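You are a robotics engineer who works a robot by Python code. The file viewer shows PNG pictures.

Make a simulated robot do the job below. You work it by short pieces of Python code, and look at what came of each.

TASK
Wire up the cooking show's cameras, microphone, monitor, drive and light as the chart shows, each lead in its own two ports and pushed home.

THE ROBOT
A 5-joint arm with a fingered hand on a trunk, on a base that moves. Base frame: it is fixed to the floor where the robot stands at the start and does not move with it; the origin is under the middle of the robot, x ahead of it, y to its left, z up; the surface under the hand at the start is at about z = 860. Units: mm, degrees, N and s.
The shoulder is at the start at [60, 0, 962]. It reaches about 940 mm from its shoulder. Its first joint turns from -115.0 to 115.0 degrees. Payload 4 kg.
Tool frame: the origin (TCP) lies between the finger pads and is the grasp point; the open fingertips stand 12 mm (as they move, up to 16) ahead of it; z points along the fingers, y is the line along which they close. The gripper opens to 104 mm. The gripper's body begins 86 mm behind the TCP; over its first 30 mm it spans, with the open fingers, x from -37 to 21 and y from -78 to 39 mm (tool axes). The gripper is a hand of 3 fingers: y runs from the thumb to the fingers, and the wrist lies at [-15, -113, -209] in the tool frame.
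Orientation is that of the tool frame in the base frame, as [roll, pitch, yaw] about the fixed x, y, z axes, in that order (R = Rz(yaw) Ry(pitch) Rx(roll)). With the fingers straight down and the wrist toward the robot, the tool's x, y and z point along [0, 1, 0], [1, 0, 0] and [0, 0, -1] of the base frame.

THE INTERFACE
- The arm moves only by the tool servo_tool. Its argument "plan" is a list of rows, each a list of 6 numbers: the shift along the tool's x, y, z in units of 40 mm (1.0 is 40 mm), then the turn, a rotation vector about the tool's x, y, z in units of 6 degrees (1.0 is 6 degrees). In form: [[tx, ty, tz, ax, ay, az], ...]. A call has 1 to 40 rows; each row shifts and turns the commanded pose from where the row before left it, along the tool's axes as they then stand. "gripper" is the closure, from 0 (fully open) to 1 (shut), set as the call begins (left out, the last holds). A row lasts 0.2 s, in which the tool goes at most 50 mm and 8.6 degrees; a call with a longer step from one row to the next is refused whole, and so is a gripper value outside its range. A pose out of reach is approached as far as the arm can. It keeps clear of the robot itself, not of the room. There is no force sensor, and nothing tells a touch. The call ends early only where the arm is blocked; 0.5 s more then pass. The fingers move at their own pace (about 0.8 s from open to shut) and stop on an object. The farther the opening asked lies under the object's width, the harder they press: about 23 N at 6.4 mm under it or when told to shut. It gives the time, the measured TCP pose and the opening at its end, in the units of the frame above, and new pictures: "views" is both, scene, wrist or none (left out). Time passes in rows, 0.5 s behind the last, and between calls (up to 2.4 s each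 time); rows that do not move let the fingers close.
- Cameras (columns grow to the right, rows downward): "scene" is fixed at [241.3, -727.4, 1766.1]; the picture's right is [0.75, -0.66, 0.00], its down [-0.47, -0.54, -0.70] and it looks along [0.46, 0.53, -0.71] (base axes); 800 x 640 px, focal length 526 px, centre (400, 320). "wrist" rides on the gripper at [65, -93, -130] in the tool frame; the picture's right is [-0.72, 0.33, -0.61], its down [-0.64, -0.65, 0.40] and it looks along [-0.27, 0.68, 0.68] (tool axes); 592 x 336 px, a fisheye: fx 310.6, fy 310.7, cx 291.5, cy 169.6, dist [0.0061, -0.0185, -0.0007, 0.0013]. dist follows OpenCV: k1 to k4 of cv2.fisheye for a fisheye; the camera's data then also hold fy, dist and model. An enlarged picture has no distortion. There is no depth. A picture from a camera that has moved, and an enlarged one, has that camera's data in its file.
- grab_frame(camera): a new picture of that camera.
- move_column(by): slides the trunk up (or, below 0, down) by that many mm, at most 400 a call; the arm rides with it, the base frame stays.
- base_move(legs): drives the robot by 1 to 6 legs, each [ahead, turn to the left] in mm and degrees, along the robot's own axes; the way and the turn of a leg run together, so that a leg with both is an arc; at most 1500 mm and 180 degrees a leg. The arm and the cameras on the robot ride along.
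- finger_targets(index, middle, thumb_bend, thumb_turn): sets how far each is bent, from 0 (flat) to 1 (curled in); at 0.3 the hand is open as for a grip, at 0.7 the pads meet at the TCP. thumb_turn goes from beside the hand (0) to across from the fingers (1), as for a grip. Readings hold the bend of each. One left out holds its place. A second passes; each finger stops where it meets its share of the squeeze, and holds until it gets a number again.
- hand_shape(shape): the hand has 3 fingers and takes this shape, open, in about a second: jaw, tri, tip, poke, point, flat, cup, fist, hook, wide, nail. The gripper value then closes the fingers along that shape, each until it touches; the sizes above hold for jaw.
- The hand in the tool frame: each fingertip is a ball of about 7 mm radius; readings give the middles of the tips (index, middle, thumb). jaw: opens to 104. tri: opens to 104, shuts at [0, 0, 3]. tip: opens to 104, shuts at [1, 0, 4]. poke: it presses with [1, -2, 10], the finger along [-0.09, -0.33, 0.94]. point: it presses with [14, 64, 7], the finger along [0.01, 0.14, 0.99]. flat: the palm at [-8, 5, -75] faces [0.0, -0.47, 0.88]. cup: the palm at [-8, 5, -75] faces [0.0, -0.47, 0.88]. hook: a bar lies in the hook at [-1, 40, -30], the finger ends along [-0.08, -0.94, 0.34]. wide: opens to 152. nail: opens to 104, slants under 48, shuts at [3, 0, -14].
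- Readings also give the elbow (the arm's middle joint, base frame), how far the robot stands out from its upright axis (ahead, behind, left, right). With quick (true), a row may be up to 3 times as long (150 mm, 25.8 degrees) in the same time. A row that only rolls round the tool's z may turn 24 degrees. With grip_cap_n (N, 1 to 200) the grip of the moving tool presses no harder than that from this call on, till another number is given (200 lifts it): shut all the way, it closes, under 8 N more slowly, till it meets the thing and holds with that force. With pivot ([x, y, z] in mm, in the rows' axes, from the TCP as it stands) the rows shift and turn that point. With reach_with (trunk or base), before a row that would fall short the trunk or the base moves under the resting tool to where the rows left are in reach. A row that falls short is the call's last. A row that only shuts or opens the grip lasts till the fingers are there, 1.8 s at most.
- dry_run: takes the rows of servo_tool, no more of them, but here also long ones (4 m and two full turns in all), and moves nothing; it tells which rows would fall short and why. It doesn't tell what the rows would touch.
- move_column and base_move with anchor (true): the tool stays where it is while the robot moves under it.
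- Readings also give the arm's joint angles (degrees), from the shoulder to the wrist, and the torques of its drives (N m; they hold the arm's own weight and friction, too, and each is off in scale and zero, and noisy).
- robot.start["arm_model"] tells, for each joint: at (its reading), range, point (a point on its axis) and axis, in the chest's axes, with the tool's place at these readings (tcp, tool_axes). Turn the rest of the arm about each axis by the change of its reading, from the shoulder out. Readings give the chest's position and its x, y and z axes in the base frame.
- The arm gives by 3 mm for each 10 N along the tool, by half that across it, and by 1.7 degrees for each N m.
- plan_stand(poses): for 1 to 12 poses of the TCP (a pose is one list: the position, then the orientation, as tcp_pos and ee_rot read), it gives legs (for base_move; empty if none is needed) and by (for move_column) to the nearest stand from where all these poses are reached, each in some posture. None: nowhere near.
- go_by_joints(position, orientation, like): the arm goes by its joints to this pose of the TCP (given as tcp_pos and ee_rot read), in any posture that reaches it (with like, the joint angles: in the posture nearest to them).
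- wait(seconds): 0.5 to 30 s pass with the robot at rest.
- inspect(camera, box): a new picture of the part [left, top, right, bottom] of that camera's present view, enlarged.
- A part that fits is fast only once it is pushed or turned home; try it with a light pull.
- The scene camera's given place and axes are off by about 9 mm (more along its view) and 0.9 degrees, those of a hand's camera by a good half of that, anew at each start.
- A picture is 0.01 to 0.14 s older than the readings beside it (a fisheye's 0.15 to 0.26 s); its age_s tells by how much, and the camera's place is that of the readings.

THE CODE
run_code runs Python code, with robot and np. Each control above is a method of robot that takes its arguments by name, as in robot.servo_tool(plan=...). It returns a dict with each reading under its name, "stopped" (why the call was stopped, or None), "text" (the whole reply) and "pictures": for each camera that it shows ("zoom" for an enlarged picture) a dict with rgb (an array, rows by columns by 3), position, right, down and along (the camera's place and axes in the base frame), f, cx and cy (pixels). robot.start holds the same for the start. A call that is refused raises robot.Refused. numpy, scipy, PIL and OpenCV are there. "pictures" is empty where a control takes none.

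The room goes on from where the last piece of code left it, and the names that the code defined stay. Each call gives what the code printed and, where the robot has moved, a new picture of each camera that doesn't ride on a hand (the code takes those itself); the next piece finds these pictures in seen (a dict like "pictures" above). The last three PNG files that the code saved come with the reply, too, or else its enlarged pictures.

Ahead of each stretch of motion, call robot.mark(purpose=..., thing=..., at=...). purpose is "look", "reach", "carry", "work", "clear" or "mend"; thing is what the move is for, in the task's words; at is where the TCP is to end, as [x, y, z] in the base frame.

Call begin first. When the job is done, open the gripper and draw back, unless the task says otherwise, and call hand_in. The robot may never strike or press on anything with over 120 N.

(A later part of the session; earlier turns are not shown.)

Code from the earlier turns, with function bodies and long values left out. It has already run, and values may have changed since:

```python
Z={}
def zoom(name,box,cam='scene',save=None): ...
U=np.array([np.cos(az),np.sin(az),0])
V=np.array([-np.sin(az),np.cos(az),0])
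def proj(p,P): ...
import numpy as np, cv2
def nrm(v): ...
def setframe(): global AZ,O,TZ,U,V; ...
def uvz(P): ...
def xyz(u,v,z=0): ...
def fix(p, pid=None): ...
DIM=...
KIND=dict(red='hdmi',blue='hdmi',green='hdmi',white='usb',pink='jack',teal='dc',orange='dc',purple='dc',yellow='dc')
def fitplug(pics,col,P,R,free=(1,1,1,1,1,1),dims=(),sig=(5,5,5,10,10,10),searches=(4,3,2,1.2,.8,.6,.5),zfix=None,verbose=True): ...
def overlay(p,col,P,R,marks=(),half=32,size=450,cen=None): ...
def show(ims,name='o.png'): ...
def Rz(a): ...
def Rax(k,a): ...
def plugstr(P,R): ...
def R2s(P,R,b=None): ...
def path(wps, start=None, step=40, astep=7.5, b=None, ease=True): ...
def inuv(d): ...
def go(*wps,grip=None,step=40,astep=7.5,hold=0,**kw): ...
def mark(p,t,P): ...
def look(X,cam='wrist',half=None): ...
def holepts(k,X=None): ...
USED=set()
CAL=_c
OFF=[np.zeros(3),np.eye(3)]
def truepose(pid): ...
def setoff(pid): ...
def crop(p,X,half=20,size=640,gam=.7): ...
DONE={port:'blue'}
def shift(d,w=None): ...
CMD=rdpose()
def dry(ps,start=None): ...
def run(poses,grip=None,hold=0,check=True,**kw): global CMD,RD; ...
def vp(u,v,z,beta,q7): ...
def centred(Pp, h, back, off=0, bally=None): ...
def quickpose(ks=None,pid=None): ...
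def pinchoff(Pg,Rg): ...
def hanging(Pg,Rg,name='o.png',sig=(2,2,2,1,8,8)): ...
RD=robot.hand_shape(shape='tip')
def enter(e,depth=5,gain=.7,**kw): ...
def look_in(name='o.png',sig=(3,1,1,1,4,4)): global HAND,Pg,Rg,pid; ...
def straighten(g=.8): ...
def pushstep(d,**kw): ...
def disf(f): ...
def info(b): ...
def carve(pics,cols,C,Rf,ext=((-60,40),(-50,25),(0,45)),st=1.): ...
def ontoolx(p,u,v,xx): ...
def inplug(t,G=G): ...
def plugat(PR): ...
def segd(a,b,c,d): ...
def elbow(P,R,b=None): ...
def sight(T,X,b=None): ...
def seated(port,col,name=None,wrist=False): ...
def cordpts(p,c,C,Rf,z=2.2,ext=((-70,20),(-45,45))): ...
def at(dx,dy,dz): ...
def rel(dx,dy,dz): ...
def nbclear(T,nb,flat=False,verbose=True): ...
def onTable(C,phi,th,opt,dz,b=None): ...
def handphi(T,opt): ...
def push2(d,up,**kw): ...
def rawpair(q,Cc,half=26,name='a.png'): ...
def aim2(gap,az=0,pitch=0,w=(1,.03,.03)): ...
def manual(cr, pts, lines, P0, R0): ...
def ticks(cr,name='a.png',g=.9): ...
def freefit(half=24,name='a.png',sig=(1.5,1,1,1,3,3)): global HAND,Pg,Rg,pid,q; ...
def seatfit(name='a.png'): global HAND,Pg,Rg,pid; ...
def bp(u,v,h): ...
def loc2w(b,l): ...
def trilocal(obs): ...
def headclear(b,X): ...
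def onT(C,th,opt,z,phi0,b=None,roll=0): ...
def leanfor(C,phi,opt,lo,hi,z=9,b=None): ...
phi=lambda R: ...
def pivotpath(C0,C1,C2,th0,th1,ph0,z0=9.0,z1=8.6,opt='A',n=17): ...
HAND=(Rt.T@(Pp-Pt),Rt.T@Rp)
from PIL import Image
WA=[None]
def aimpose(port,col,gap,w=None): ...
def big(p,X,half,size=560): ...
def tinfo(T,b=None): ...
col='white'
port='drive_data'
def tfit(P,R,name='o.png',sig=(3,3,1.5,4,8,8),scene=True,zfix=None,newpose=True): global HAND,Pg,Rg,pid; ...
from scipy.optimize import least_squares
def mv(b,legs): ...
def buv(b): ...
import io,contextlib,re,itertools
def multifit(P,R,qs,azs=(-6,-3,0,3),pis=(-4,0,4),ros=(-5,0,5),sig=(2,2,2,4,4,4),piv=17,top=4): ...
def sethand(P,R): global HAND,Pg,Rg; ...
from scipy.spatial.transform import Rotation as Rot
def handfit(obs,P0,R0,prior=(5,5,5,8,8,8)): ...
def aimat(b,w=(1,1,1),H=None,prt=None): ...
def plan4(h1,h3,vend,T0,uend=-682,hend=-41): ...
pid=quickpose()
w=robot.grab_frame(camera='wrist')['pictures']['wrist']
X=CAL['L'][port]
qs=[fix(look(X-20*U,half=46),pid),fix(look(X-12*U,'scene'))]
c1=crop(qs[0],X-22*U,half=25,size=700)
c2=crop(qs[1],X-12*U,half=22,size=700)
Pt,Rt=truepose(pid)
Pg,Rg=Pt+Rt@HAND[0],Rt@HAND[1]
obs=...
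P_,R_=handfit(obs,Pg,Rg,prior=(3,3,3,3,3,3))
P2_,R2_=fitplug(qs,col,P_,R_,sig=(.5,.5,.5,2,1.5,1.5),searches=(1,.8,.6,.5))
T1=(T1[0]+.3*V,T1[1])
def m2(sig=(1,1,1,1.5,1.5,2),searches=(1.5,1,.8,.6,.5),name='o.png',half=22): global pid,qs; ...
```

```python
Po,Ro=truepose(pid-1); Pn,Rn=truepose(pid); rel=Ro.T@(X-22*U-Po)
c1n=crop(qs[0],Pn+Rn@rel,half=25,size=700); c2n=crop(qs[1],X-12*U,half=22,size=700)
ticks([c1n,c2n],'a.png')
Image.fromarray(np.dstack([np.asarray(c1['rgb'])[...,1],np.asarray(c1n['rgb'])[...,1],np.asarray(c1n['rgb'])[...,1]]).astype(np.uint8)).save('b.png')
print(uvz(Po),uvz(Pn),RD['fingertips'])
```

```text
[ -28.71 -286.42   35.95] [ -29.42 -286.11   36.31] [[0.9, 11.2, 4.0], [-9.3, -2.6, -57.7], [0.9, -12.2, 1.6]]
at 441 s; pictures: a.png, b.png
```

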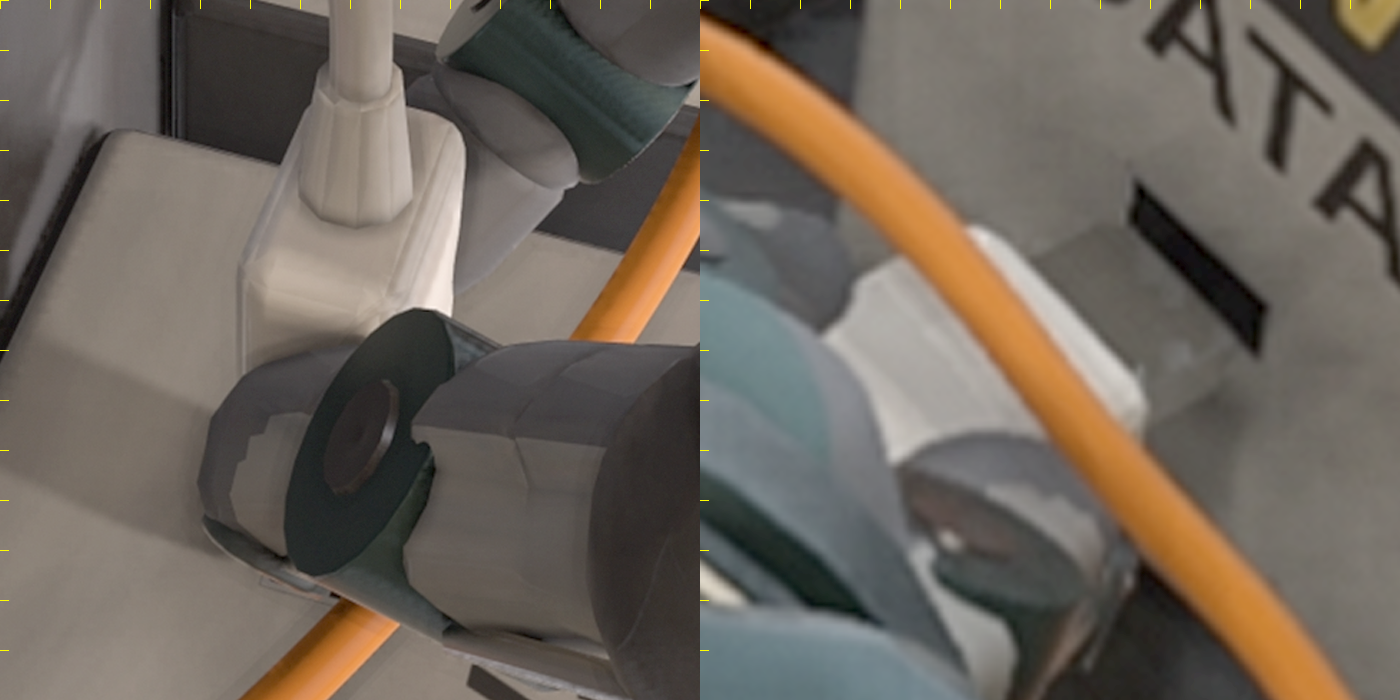

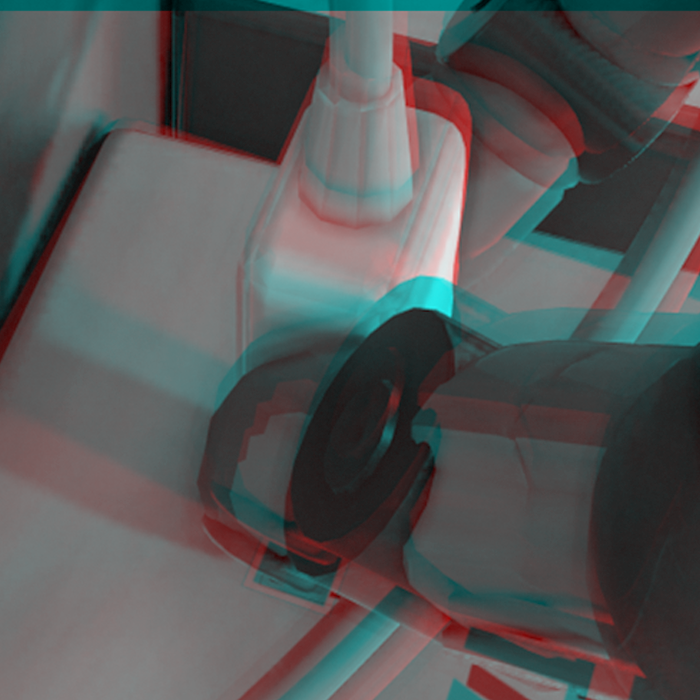

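```python
mark('work','white lead, push plug into drive DATA',X-18*U)
run([shift(1.1*V+1.4*U-[0,0,.3])],hold=3); e=m2()
```

```text
t 441.4 tcp uvz [ -30.79 -285.34   36.29] err [-0.61  0.12 -0.11] [-0.07 -0.2   0.02] late [-0.6   0.1  -0.74] w 9.7 
 pose 149 2 ports, dp [ 0.63 -1.06  0.5  -0.04  0.    0.08] max res 0.2
 fit white n [42, 25] inl [40, 5] med [0.08, 0.66] d [ 0.63  0.45 -0.02  0.03 -0.47 -1.25] sd [0.23 0.22 0.08 0.64 0.41 0.86]
uvz [ -11.11 -287.88   32.26] az -3.3 pitch 0.8 roll -1.7  in hand: lean 51.6 yaw -5.2 [-7.9 -2.5 17.6]
 tips (back, y, above axis) [[17.4, 13.7, 1.6], [17.1, -9.7, 3.1]]
TIP [-2.16 -1.82  1.1 ] [-0.13, -19.36, 1.38, -5.24, 0.04, -0.68, -0.11]
at 441 s; pictures: scene, o.png
```

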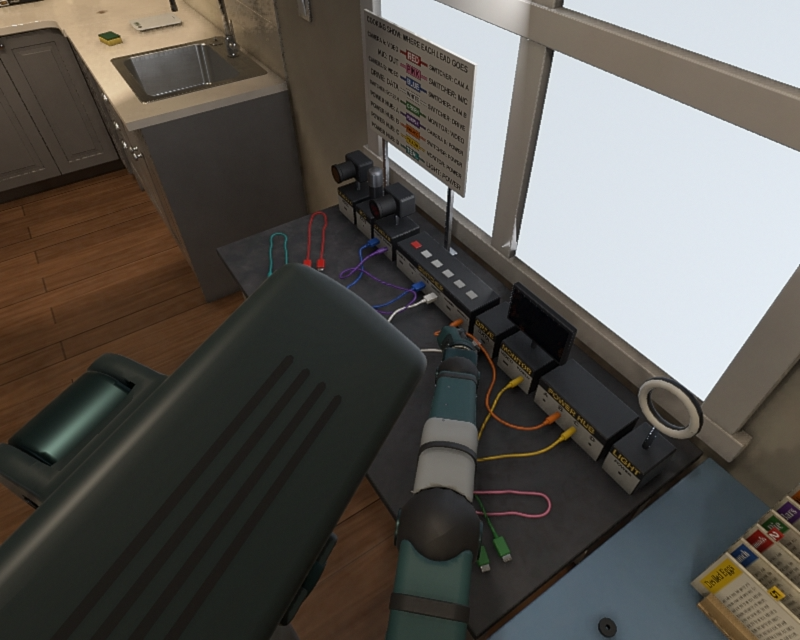

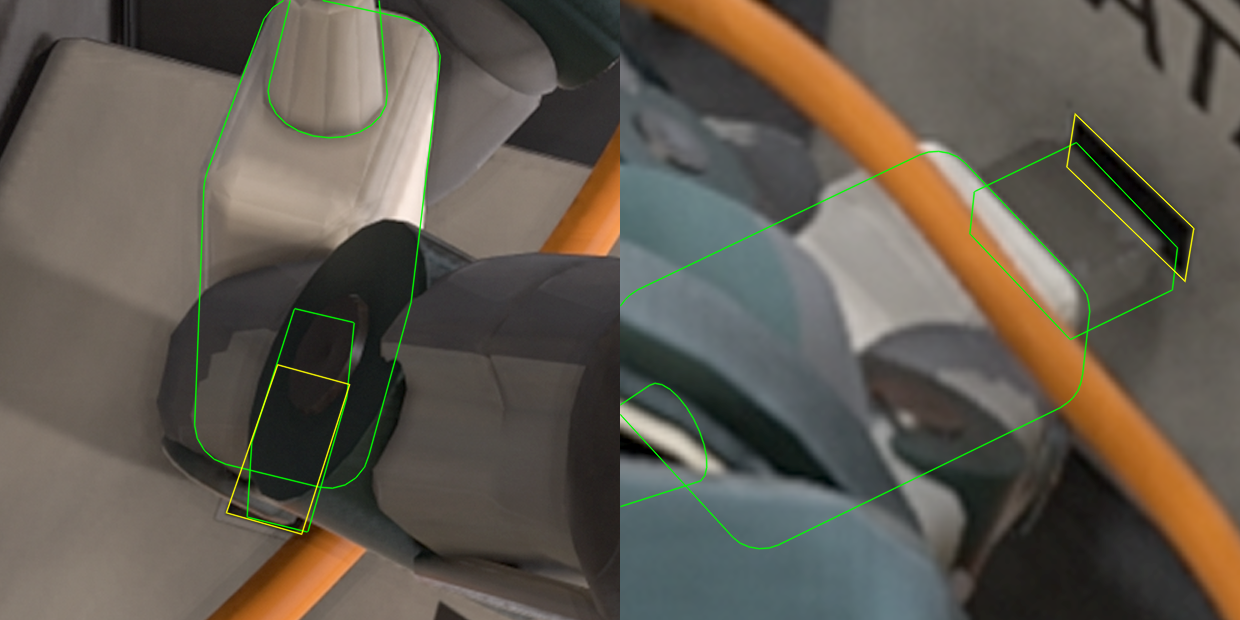

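```python
def multifit2(P,R,qs,ds=(-3,-2,-1,0,1,2,3),azs=(-2,0,2),sig=(1,1,1,1.5,1.5,2),top=3,searches=(1.2,1,.8,.6,.5),through=None):
    out=[]; ray=nrm(P-qs[0]['position'])
    for d_,a in itertools.product(ds,azs):
        R0=Rz(a)@R; P0=P-25*R[:,0]+25*R0[:,0]+d_*ray
        f=io.StringIO()
        with contextlib.redirect_stdout(f): P1,R1=fitplug(qs,col,P0,R0,sig=sig,searches=searches,through=through)
        m=re.search(r'n \[(.*?)\] inl \[(.*?)\] med \[(.*?)\]',f.getvalue()); inl=list(map(int,m.group(2).split(','))); med=[float(x) if 'None' not in x else 1 for x in m.group(3).split(',')]
        out.append((inl[0]+2*sum(inl[1:])-10*sum(med),m.group(0),P1,R1))
    out.sort(key=lambda t:-t[0])
    for o in out[:top]: print('  ',o[1],plugstr(o[2],o[3]))
    return out[0][2],out[0][3]
def m2(name='o.png',half=22,newpose=True,**kw):
    global pid,qs
    if newpose: pid=quickpose()
    Pt,Rt=truepose(pid); X=CAL['L'][port]; tl=DIM[KIND[col]]['tl']
    P,R=Pt+Rt@HAND[0],Rt@HAND[1]; P=P-max(0,(P-X)@U)*U
    qs=[fix(look(P-14*R[:,0],half=50),pid),fix(look(X-10*U,'scene'))]
    P,R=multifit2(P,R,qs,**kw); sethand(P,R); e=inuv(Pg+tl*Rg[:,0]-X); print('TIP',e,RD['joint torques'])
    show([overlay(q_,col,Pg,Rg,size=620,half=half,marks=[holepts(port)]) for q_ in qs],name); return e
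e=m2(newpose=False)
```

```text
n [44, 24] inl [40, 11] med [0.06, 0.46] uvz [  -9.36 -287.23   32.23] az -6.2 pitch 1.6 roll -1.3
   n [43, 22] inl [39, 10] med [0.05, 0.41] uvz [  -9.51 -287.36   32.36] az -6.2 pitch 1.7 roll -1.7
   n [40, 22] inl [39, 10] med [0.04, 0.43] uvz [  -9.41 -287.08   32.08] az -5.6 pitch 1.3 roll -0.7
uvz [  -9.36 -287.23   32.23] az -6.2 pitch 1.6 roll -1.3  in hand: lean 50.6 yaw -8.1 [-8.9 -1.9 19.1]
 tips (back, y, above axis) [[19.6, 13.1, 2.0], [18.1, -10.3, 3.5]]
TIP [-0.45 -1.62  1.19] [-0.13, -19.36, 1.38, -5.24, 0.04, -0.68, -0.11]
at 441 s; pictures: o.png
```

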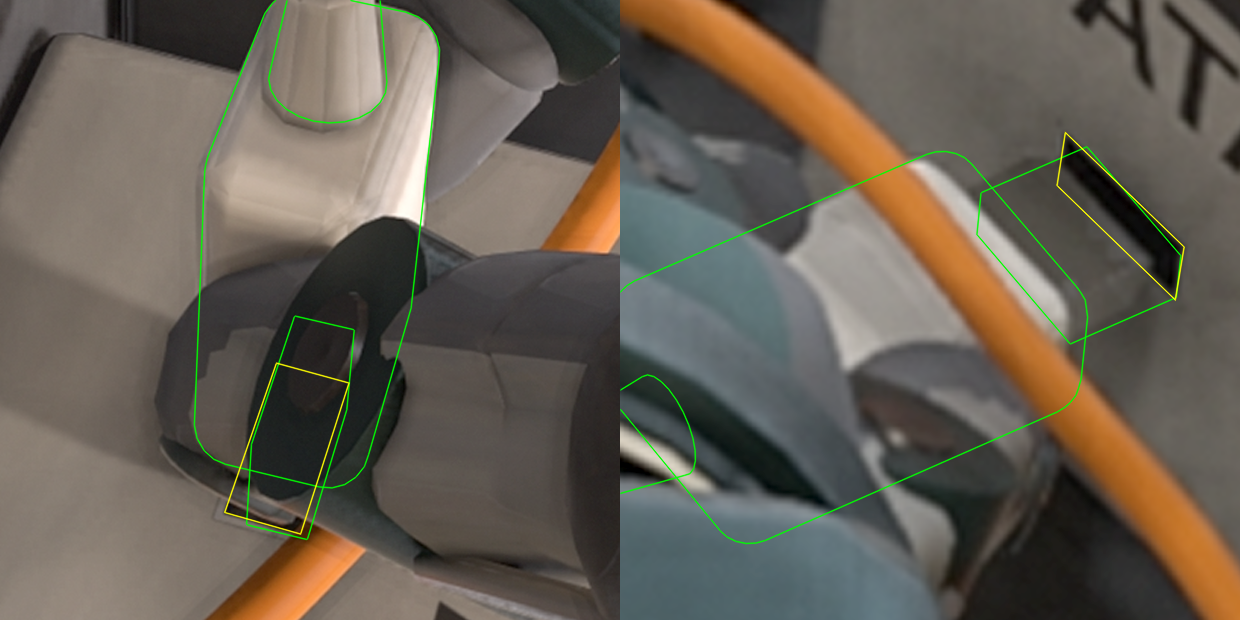

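```python
c1=crop(qs[0],X-22*U,half=25,size=700); c2=crop(qs[1],X-8*U,half=16,size=700); 
def enh(c):
    a=np.asarray(c['rgb']).astype(float); g=a.mean(2); lo,hi=np.percentile(g,[2,90]); c=dict(c); c['rgb']=np.clip((a-lo)/(hi-lo)*255,0,255).astype(np.uint8); return c
ticks([c1,enh(c2)],'a.png')
c3=crop(qs[0],X-2*U-4*V,half=8,size=700); ticks([enh(c3)],'b.png')
```

```text
at 441 s; pictures: a.png, b.png
```

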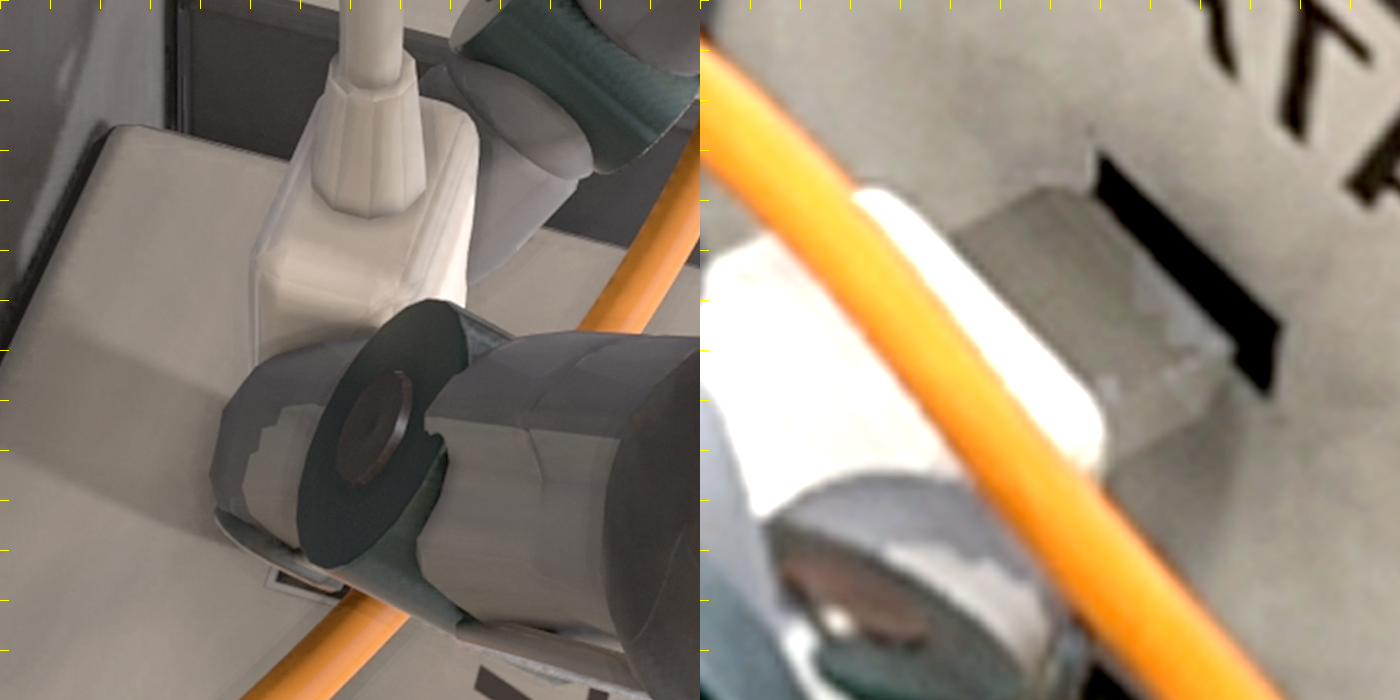

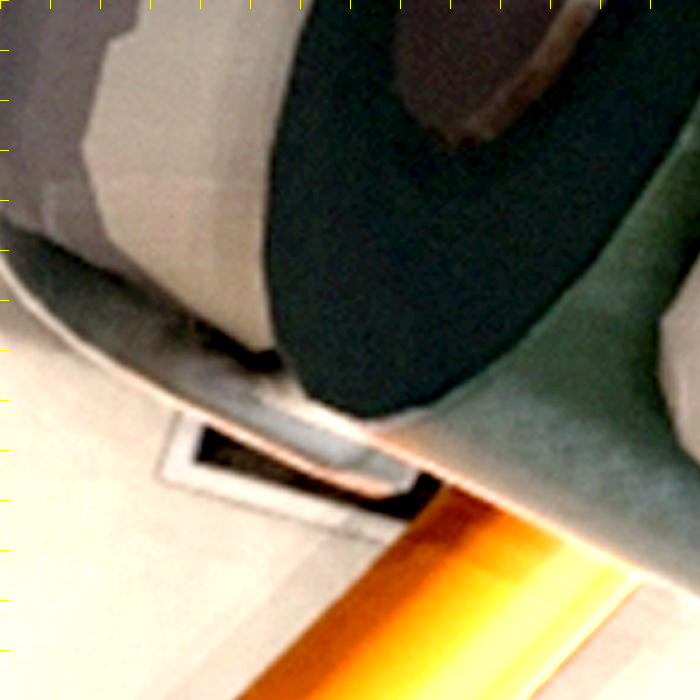

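```python
obs=[(c1,(-30,0,0),(369,180)),(c1,((-30,0,0),(-40,0,0)),(372,72)),
(c2,((9,-6,2.25),(9,6,2.25)),(440,252)),(c2,((9,-6,2.25),(9,6,2.25)),(515,328)),(c2,((0,-6,2.25),(9,-6,2.25)),(405,400)),(c2,((0,-6,2.25),(9,-6,2.25)),(480,365)),(c2,((0,6,2.25),(9,6,2.25)),(258,229)),(c2,((0,6,2.25),(9,6,2.25)),(325,192)),(c2,((0,-6,-2.25),(9,-6,-2.25)),(415,456)),(c2,((-30,8.7,5.3),(0,8.7,5.3)),(40,250)),(c2,((-.8,8,5.3),(-.8,-8,5.3)),(300,290))]
P0=xyz(-11,-286.6,32); R0=Rz(AZ-1.5)@Rax([1,0,0],-1.7)
P_,R_=handfit(obs,P0,R0,prior=(3,3,3,2,2,2)); sethand(P_,R_); print('TIP',inuv(Pg+9*Rg[:,0]-X))
P2_,R2_=fitplug(qs,col,P_,R_,sig=(.3,.3,.5,1.5,1.5,.7),searches=(.8,.6,.5)); sethand(P2_,R2_); print('TIP',inuv(Pg+9*Rg[:,0]-X))
show([overlay(q_,col,Pg,Rg,size=620,half=22,marks=[holepts(port)]) for q_ in qs],'o.png')
```

```text
res [-1.2 -0.5  1.4  0.8  1.9  0.7 -0.5 -0.   0.3  0.3 -0.6  2.5]
uvz [ -10.13 -285.17   30.13] az 0.9 pitch -1.9 roll -0.2  in hand: lean 54.5 yaw -1.2 [-6.7  0.  19.9]
 tips (back, y, above axis) [[17.6, 11.2, 3.0], [19.1, -12.2, 4.4]]
TIP [-1.17  1.55 -1.45]
 fit white n [26, 20] inl [24, 6] med [0.07, 0.4] d [ 0.18  0.19  0.01  0.98  2.7  -0.15] sd [0.19 0.16 0.09 1.17 0.38 0.64]
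uvz [  -9.98 -285.02   29.43] az 0.8 pitch -4.6 roll 0.7  in hand: lean 57.2 yaw -1.5 [-6.3  0.1 20.4]
 tips (back, y, above axis) [[18.0, 11.1, 2.9], [19.4, -12.3, 4.2]]
TIP [-1.05  1.69 -2.58]
at 441 s; pictures: o.png
```

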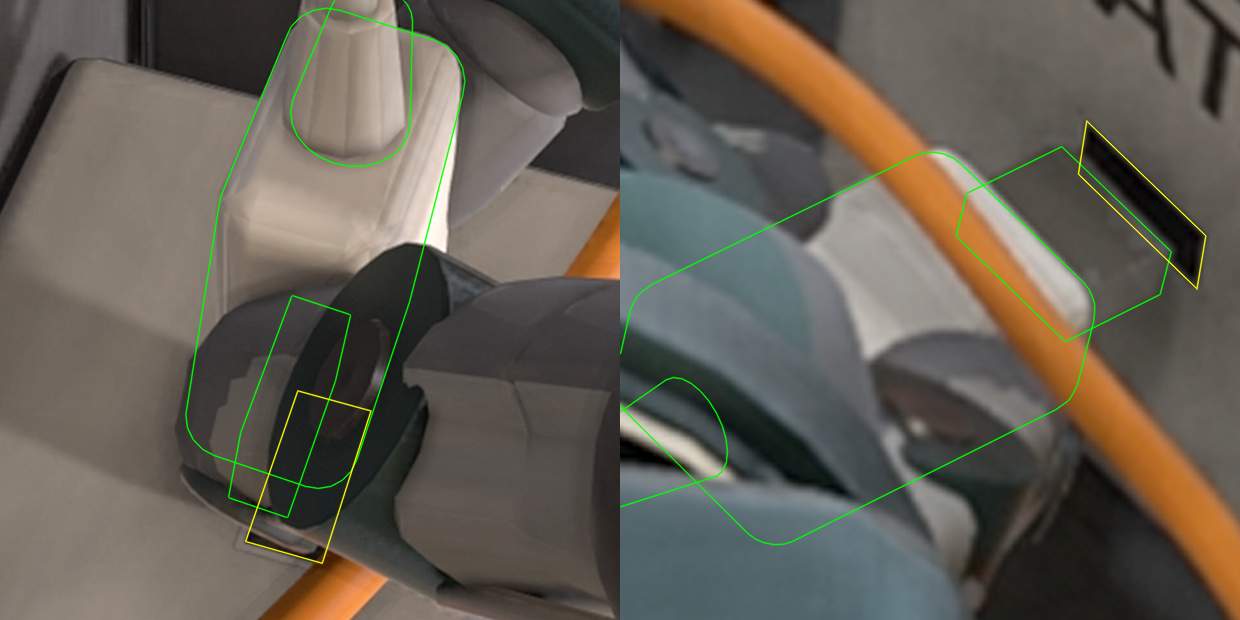

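```python
def handfit(obs,P0,R0,prior=(5,5,5,8,8,8)):
    def pose(x): return P0+x[0]*U+x[1]*V+[0,0,x[2]],R0@Rot.from_rotvec(np.radians(x[3:6])).as_matrix()
    def f(x):
        P,R=pose(x); r=[]
        for c,p3,px in obs:
            if len(p3)==2:
                a=np.array(proj(c,P+R@np.array(p3[0],float))[:2]); b=np.array(proj(c,P+R@np.array(p3[1],float))[:2]); n=nrm(np.array([b[1]-a[1],a[0]-b[0]])); r.append((np.array(px)-a)@n/4)
            else: r+=list((np.array(proj(c,P+R@np.array(p3,float))[:2])-px)/4)
        return np.r_[r,x/np.array(prior)]
    s=least_squares(f,np.zeros(6)); print('res',s.fun[:-6].round(1)); return pose(s.x)
P0=xyz(-11,-286.6,32.2); R0=Rz(AZ-1.5)@Rax([0,1,0],-.8)@Rax([1,0,0],-1.7)
P_,R_=handfit(obs,P0,R0,prior=(3,3,.05,.5,.1,3)); sethand(P_,R_); print('TIP',inuv(Pg+9*Rg[:,0]-X))
show([overlay(q_,col,Pg,Rg,size=620,half=22,marks=[holepts(port)]) for q_ in qs],'o.png')
```

```text
res [ 0.5 -0.4  1.4  1.5  2.6  0.4 -1.1  0.2  0.2  0.5  0.3  3.8]
uvz [ -11.49 -286.53   32.19] az 0.2 pitch 0.8 roll -1.5  in hand: lean 51.8 yaw -1.7 [-7.6 -1.2 17.5]
 tips (back, y, above axis) [[16.2, 12.4, 1.6], [17.4, -11.0, 3.1]]
TIP [-2.53  0.08  1.01]
at 441 s; pictures: o.png
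```

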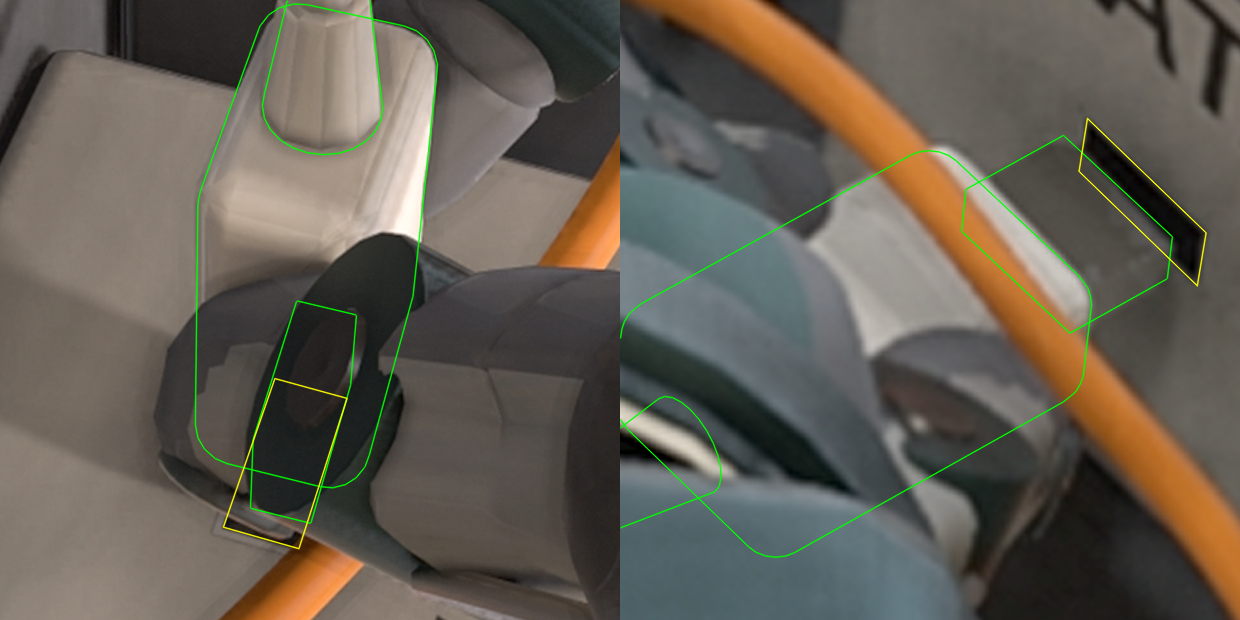

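```python
H0=HAND
run([shift(2.0*U-[0,0,.9]-.2*V)],hold=3)
def peek(name='a.png'):
    global pid,qs,c1,c2,Pg,Rg
    pid=quickpose(); X=CAL['L'][port]; Pt,Rt=truepose(pid); Pg,Rg=Pt+Rt@HAND[0],Rt@HAND[1]; tl=DIM[KIND[col]]['tl']
    qs=[fix(look(Pg-14*Rg[:,0],half=50),pid),fix(look(X-10*U,'scene'))]
    print('by hand pose',plugstr(Pg,Rg),'TIP',inuv(Pg+tl*Rg[:,0]-X),RD['joint torques'])
    c2=crop(qs[1],X-8*U,half=16,size=700); c1=crop(qs[0],X-22*U,half=25,size=700); ticks([c1,enh(c2)],name)
    show([overlay(q_,col,Pg,Rg,size=500,half=22,marks=[holepts(port)]) for q_ in qs],'o.png')
peek()
```

```text
t 442.3 tcp uvz [ -29.15 -285.42   35.23] err [-0.96  0.21 -0.26] [-0.12 -0.24  0.1 ] late [-0.04 -0.14 -0.3 ] w 9.7 
 pose 150 2 ports, dp [ 0.36 -0.62  0.1   0.07 -0.01  0.04] max res 0.1
by hand pose uvz [ -10.18 -286.23   30.74] az 0.2 pitch 0.8 roll -1.4 TIP [-1.21  0.37 -0.42] [-0.44, -19.58, 1.2, -5.41, 0.04, -0.69, -0.09]
at 442 s; pictures: scene, a.png, o.png
```

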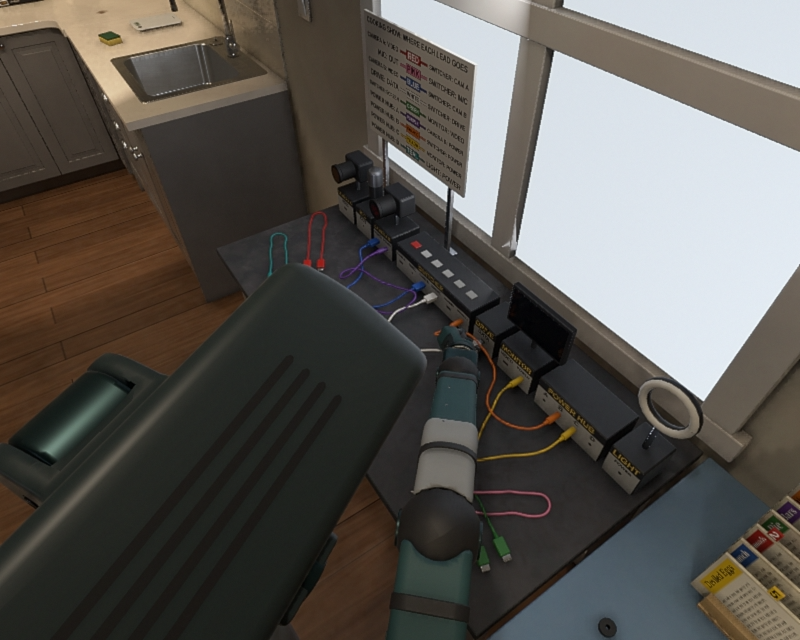

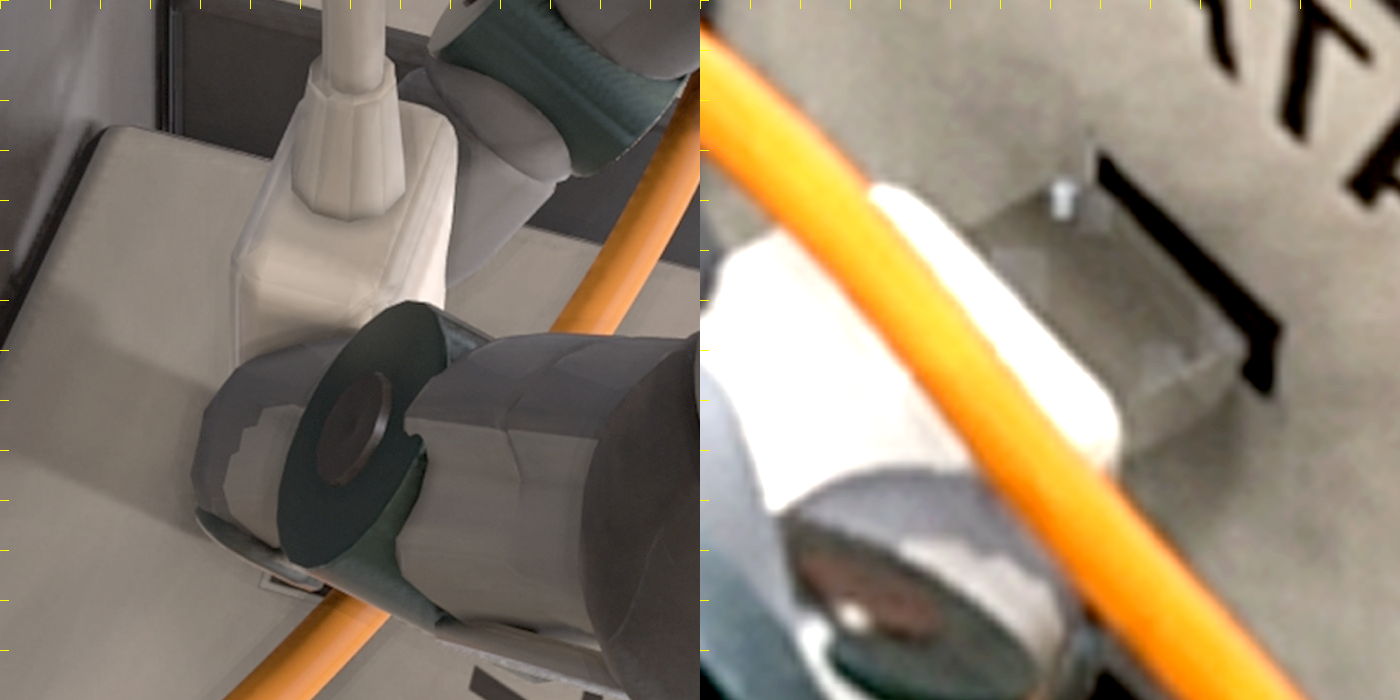

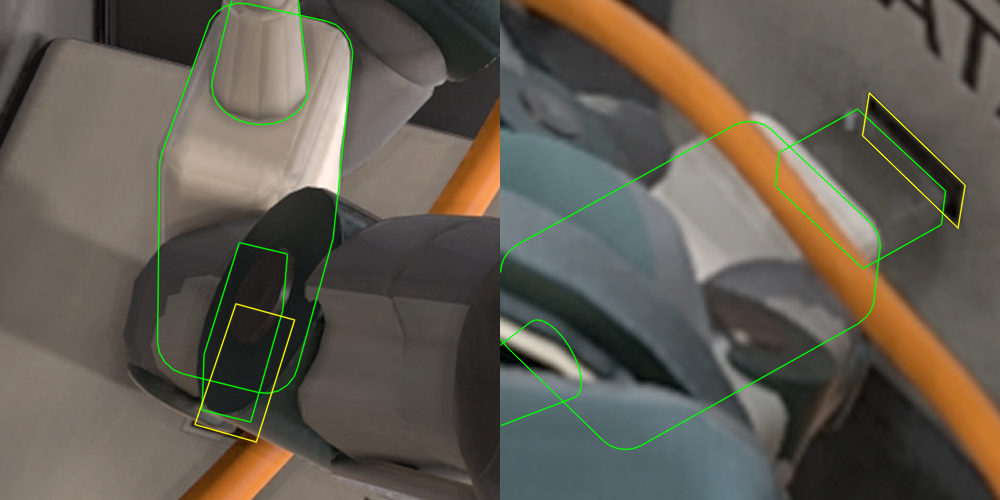

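```python
T1=shift(-.35*V+.8*U+[0,0,.2]); T2=shift(-.7*V+6*U+[0,0,.3])
run([T1]+path([T2],start=T1,step=1.4,ease=False),hold=1,check=False); peek()
```

```text
t 443.6 tcp uvz [ -25.32 -285.8    37.28] err [-3.13  0.44  1.51] [-0.2  -0.11  0.1 ] late [ 0.91 -0.15 -0.46] w 9.7 
 pose 151 2 ports, dp [-0.03 -0.62 -0.36  0.04 -0.    0.13] max res 0.2
by hand pose uvz [  -6.73 -286.74   32.31] az -0.0 pitch 0.8 roll -1.6 TIP [ 2.23 -0.16  1.14] [3.95, -20.57, 1.46, -5.99, 0.08, -1.07, -0.19]
at 444 s; pictures: scene, a.png, o.png
```

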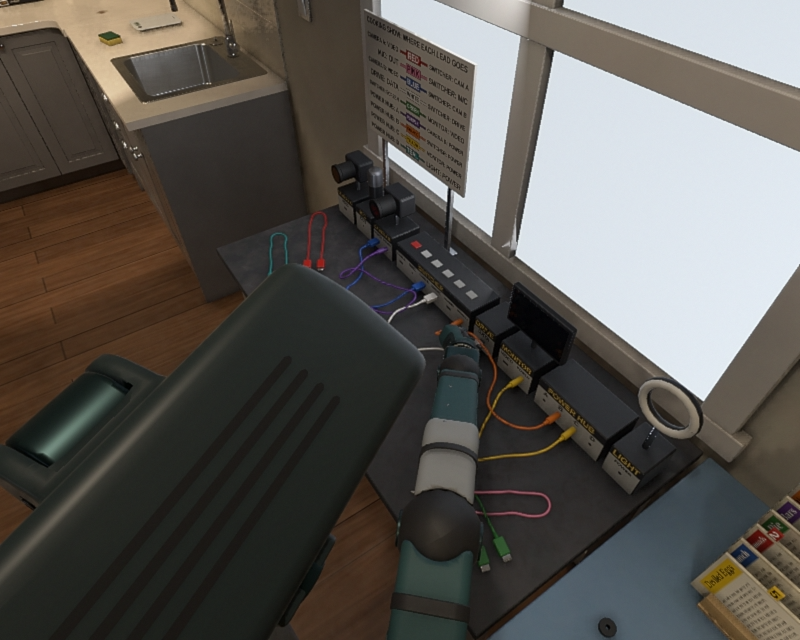

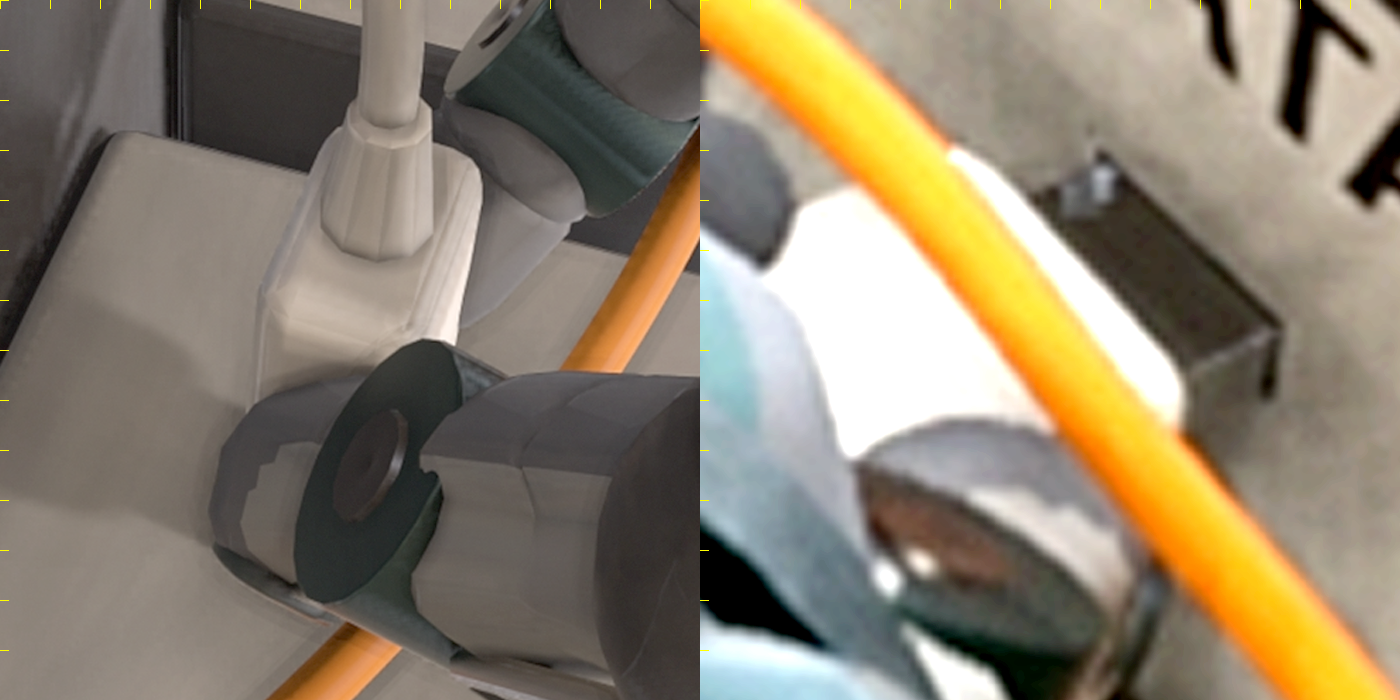

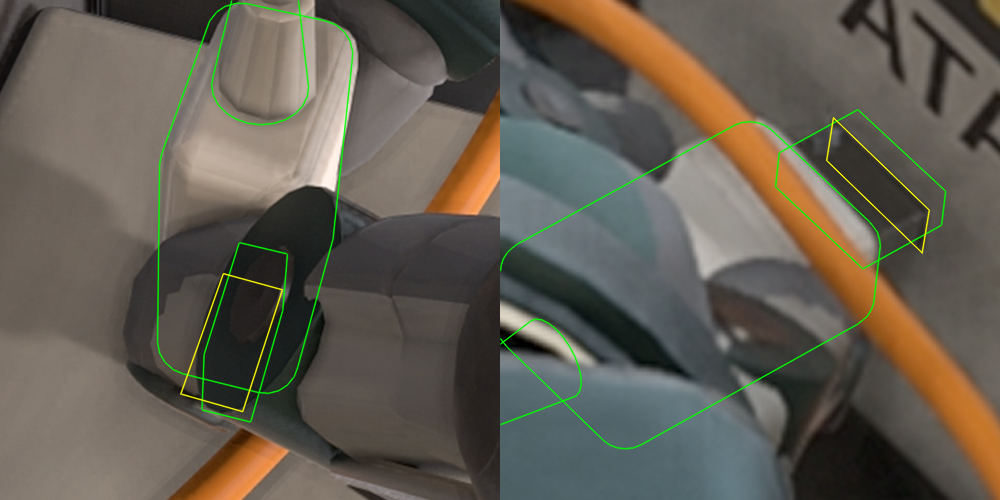

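```python
T1=shift(-.4*V+2*U-[0,0,.9]); T2=shift(-1.0*V+10.5*U-[0,0,1.0])
run([T1]+path([T2],start=T1,step=2.1,ease=False),hold=1,check=False)
pid=quickpose(); Pt,Rt=truepose(pid); qs=[fix(look(X-14*U,half=50),pid),fix(look(X-10*U,'scene'))]
P_,R_=multifit2(X-.5*U,Rz(AZ),qs,ds=(-2,-1,0),sig=(2,.5,.5,2,2,2),through=X,searches=(2,1.5,1,.8,.6,.5)); sethand(P_,R_); print(RD['joint torques'])
show([overlay(q_,col,Pg,Rg,size=620,half=22,marks=[holepts(port)]) for q_ in qs],'o.png')
```

```text
t 445.2 tcp uvz [ -16.83 -284.48   36.55] err [-5.13  2.61  1.84] [-0.24  0.29  0.24] late [ 1.01  1.13 -1.09] w 10.1 
 pose 152 2 ports, dp [ 0.51 -1.   -0.16  0.11 -0.02  0.08] max res 0.2
   n [45, 17] inl [43, 5] med [0.05, 0.65] uvz [  -1.54 -286.92   31.15] az 1.4 pitch -0.8 roll -0.9
   n [46, 18] inl [42, 5] med [0.04, 0.58] uvz [  -1.71 -286.73   31.16] az 2.3 pitch -0.8 roll -1.1
   n [44, 17] inl [43, 4] med [0.05, 0.56] uvz [  -0.78 -286.63   31.08] az 0.5 pitch -0.6 roll -0.5
uvz [  -1.54 -286.92   31.15] az 1.4 pitch -0.8 roll -0.9  in hand: lean 53.3 yaw -0.0 [-4.8 -2.2 14.7]
 tips (back, y, above axis) [[13.4, 13.1, 1.6], [15.6, -9.5, 1.8]]
[12.25, -20.84, 1.21, -7.3, 0.05, -1.59, -0.41]
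at 445 s; pictures: scene, o.png
```

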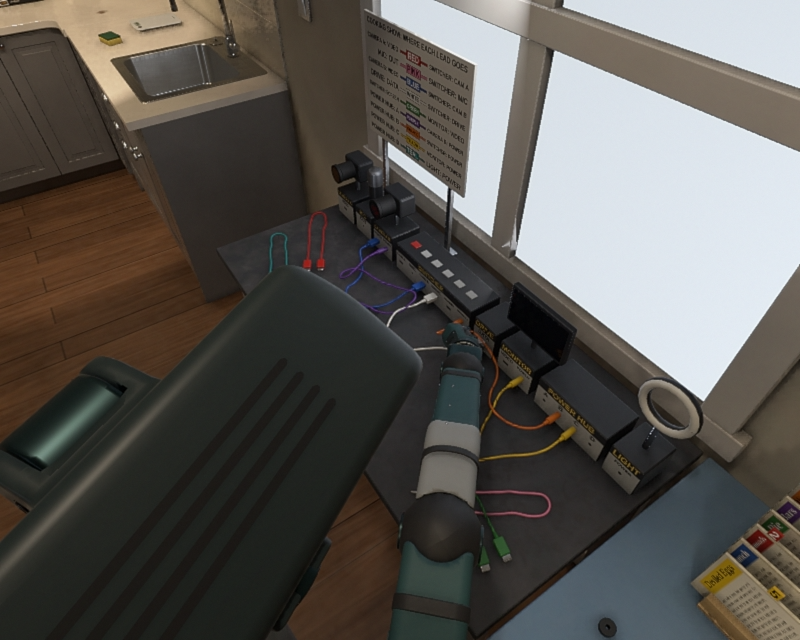

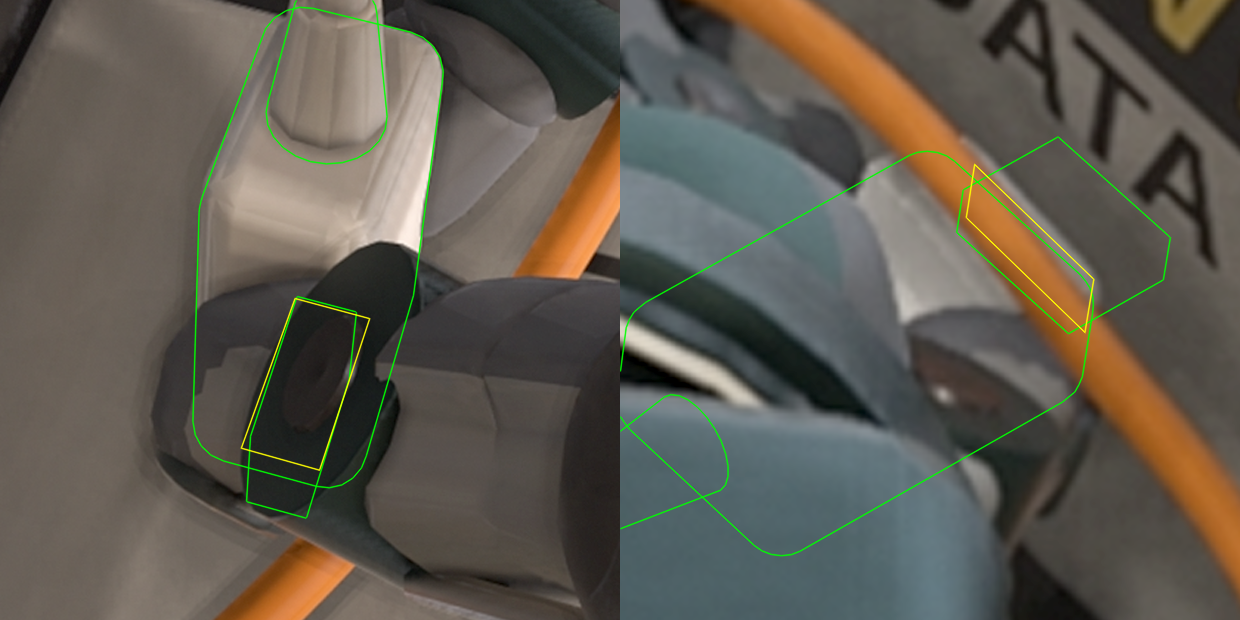

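```python
mark('work','white lead, light pull on plug in drive DATA',CMD[0]-11*U)
go(shift(-11.5*U+1.0*V+[0,0,.6]),step=3.5,hold=1)
pid=quickpose(); qs=[fix(look(X-14*U,half=50),pid),fix(look(X-10*U,'scene'))]; print(RD['joint torques'])
show([overlay(q_,col,X,Rz(AZ),size=620,half=22) for q_ in qs],'o.png')
```

```text
t 446.4 tcp uvz [ -21.22 -287.26   33.95] err [ 1.97 -1.07 -1.4 ] [ 0.11 -0.05 -0.02] late [-1.07 -1.61 -1.49] w 9.6 
 pose 153 2 ports, dp [ 0.92 -1.06 -0.02 -0.02  0.    0.01] max res 0.1
[-4.38, -18.46, 1.28, -4.71, 0.04, -0.19, 0.05]
at 446 s; pictures: scene, o.png
```

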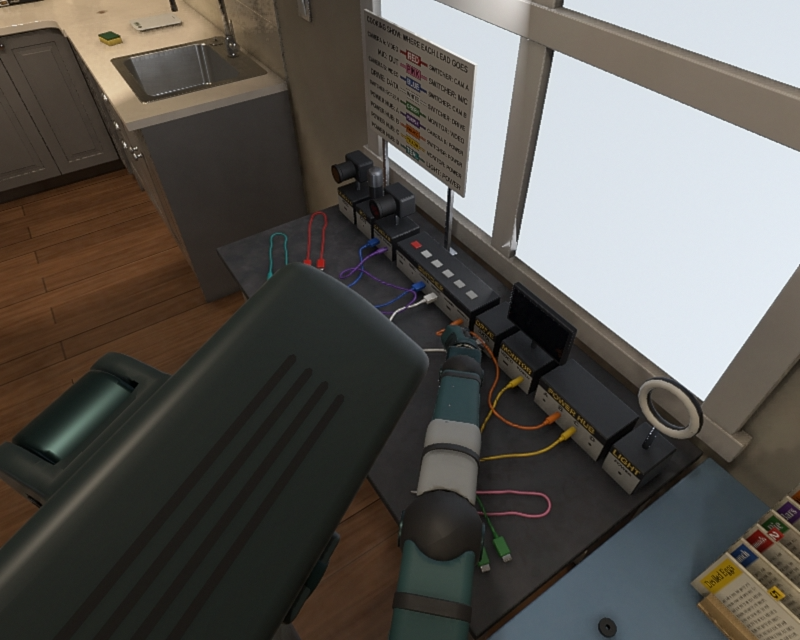

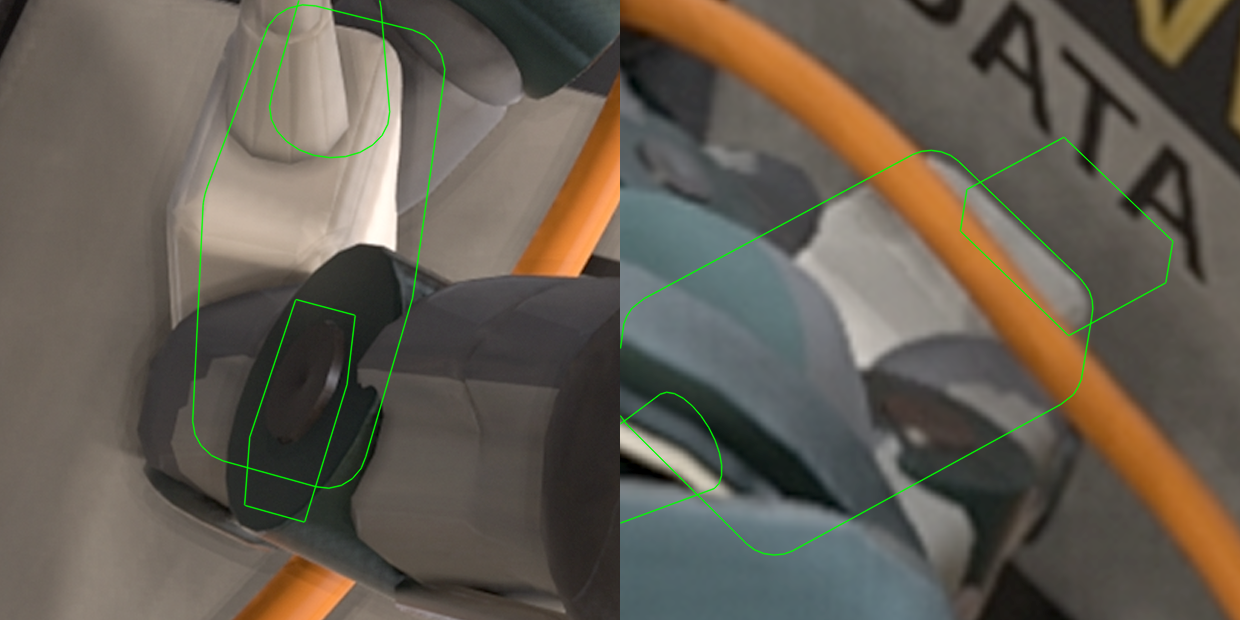

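```python
USED.add(port); DONE[port]=col; mark('clear','white lead, plug in drive DATA',CMD[0]-130*U+[0,0,80])
run([shift(2.5*U+[0,0,1.5])],grip=.70,hold=1)
bb,q7,_,_=R2s(*CMD); u0,v0,z0=uvz(CMD[0])
OFF[0]*=0; OFF[1]=np.eye(3)
go(vp(u0-22,v0,z0+12,bb,q7),vp(u0-70,v0+2,z0+30,bb,q7),vp(u0-135,v0-25,z0+85,bb-8,q7*.7),step=30)
zoom('b',[400,280,600,440]); Image.fromarray(Z['b']['rgb']).save('b.png')
zoom('c',[400,440,580,584]); Image.fromarray(Z['c']['rgb']).save('c.png')
show(seated('drive_data','white')+seated('sw_drive','white'),'a.png'); print(list(Z))
```

```text
t 447.8 tcp uvz [ -22.13 -285.92   35.91] err [-1.43  0.29 -0.94] [-0.05  0.01 -0.01] late [-2.19  0.51 -1.12] w 30.8 
t 449.7 tcp uvz [-156.46 -310.84  123.02] err [-0.77  0.36  1.16] [ 0.19 -0.12  0.02] late [-0.73  0.61 -0.22] w 30.6 
drive_data white uvz [  -0.44 -286.56   31.18] az 2.3 pitch 0.3 roll -0.7
sw_drive white uvz [  -0.76 -111.3    31.4 ] az -1.5 pitch -1.1 roll -1.7
['d1', 'd2', 'd3', 'd4', 'l1', 'l2', 'l3', 'l4', 'l5', 'h1', 'h2', 'h3', 'w1', 'w2', 'w3', 'w4', 'w5', 'w6', 'f1', 'f2', 'f3', 'h4', 'x0', 'x1', 'x2', 'a', 'b', 'ih', 'full', 'y', 'k', 'pg', 'yl', 'o1', 'k0', 'c']
at 450 s; pictures: scene, b.png, c.png, a.png
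```

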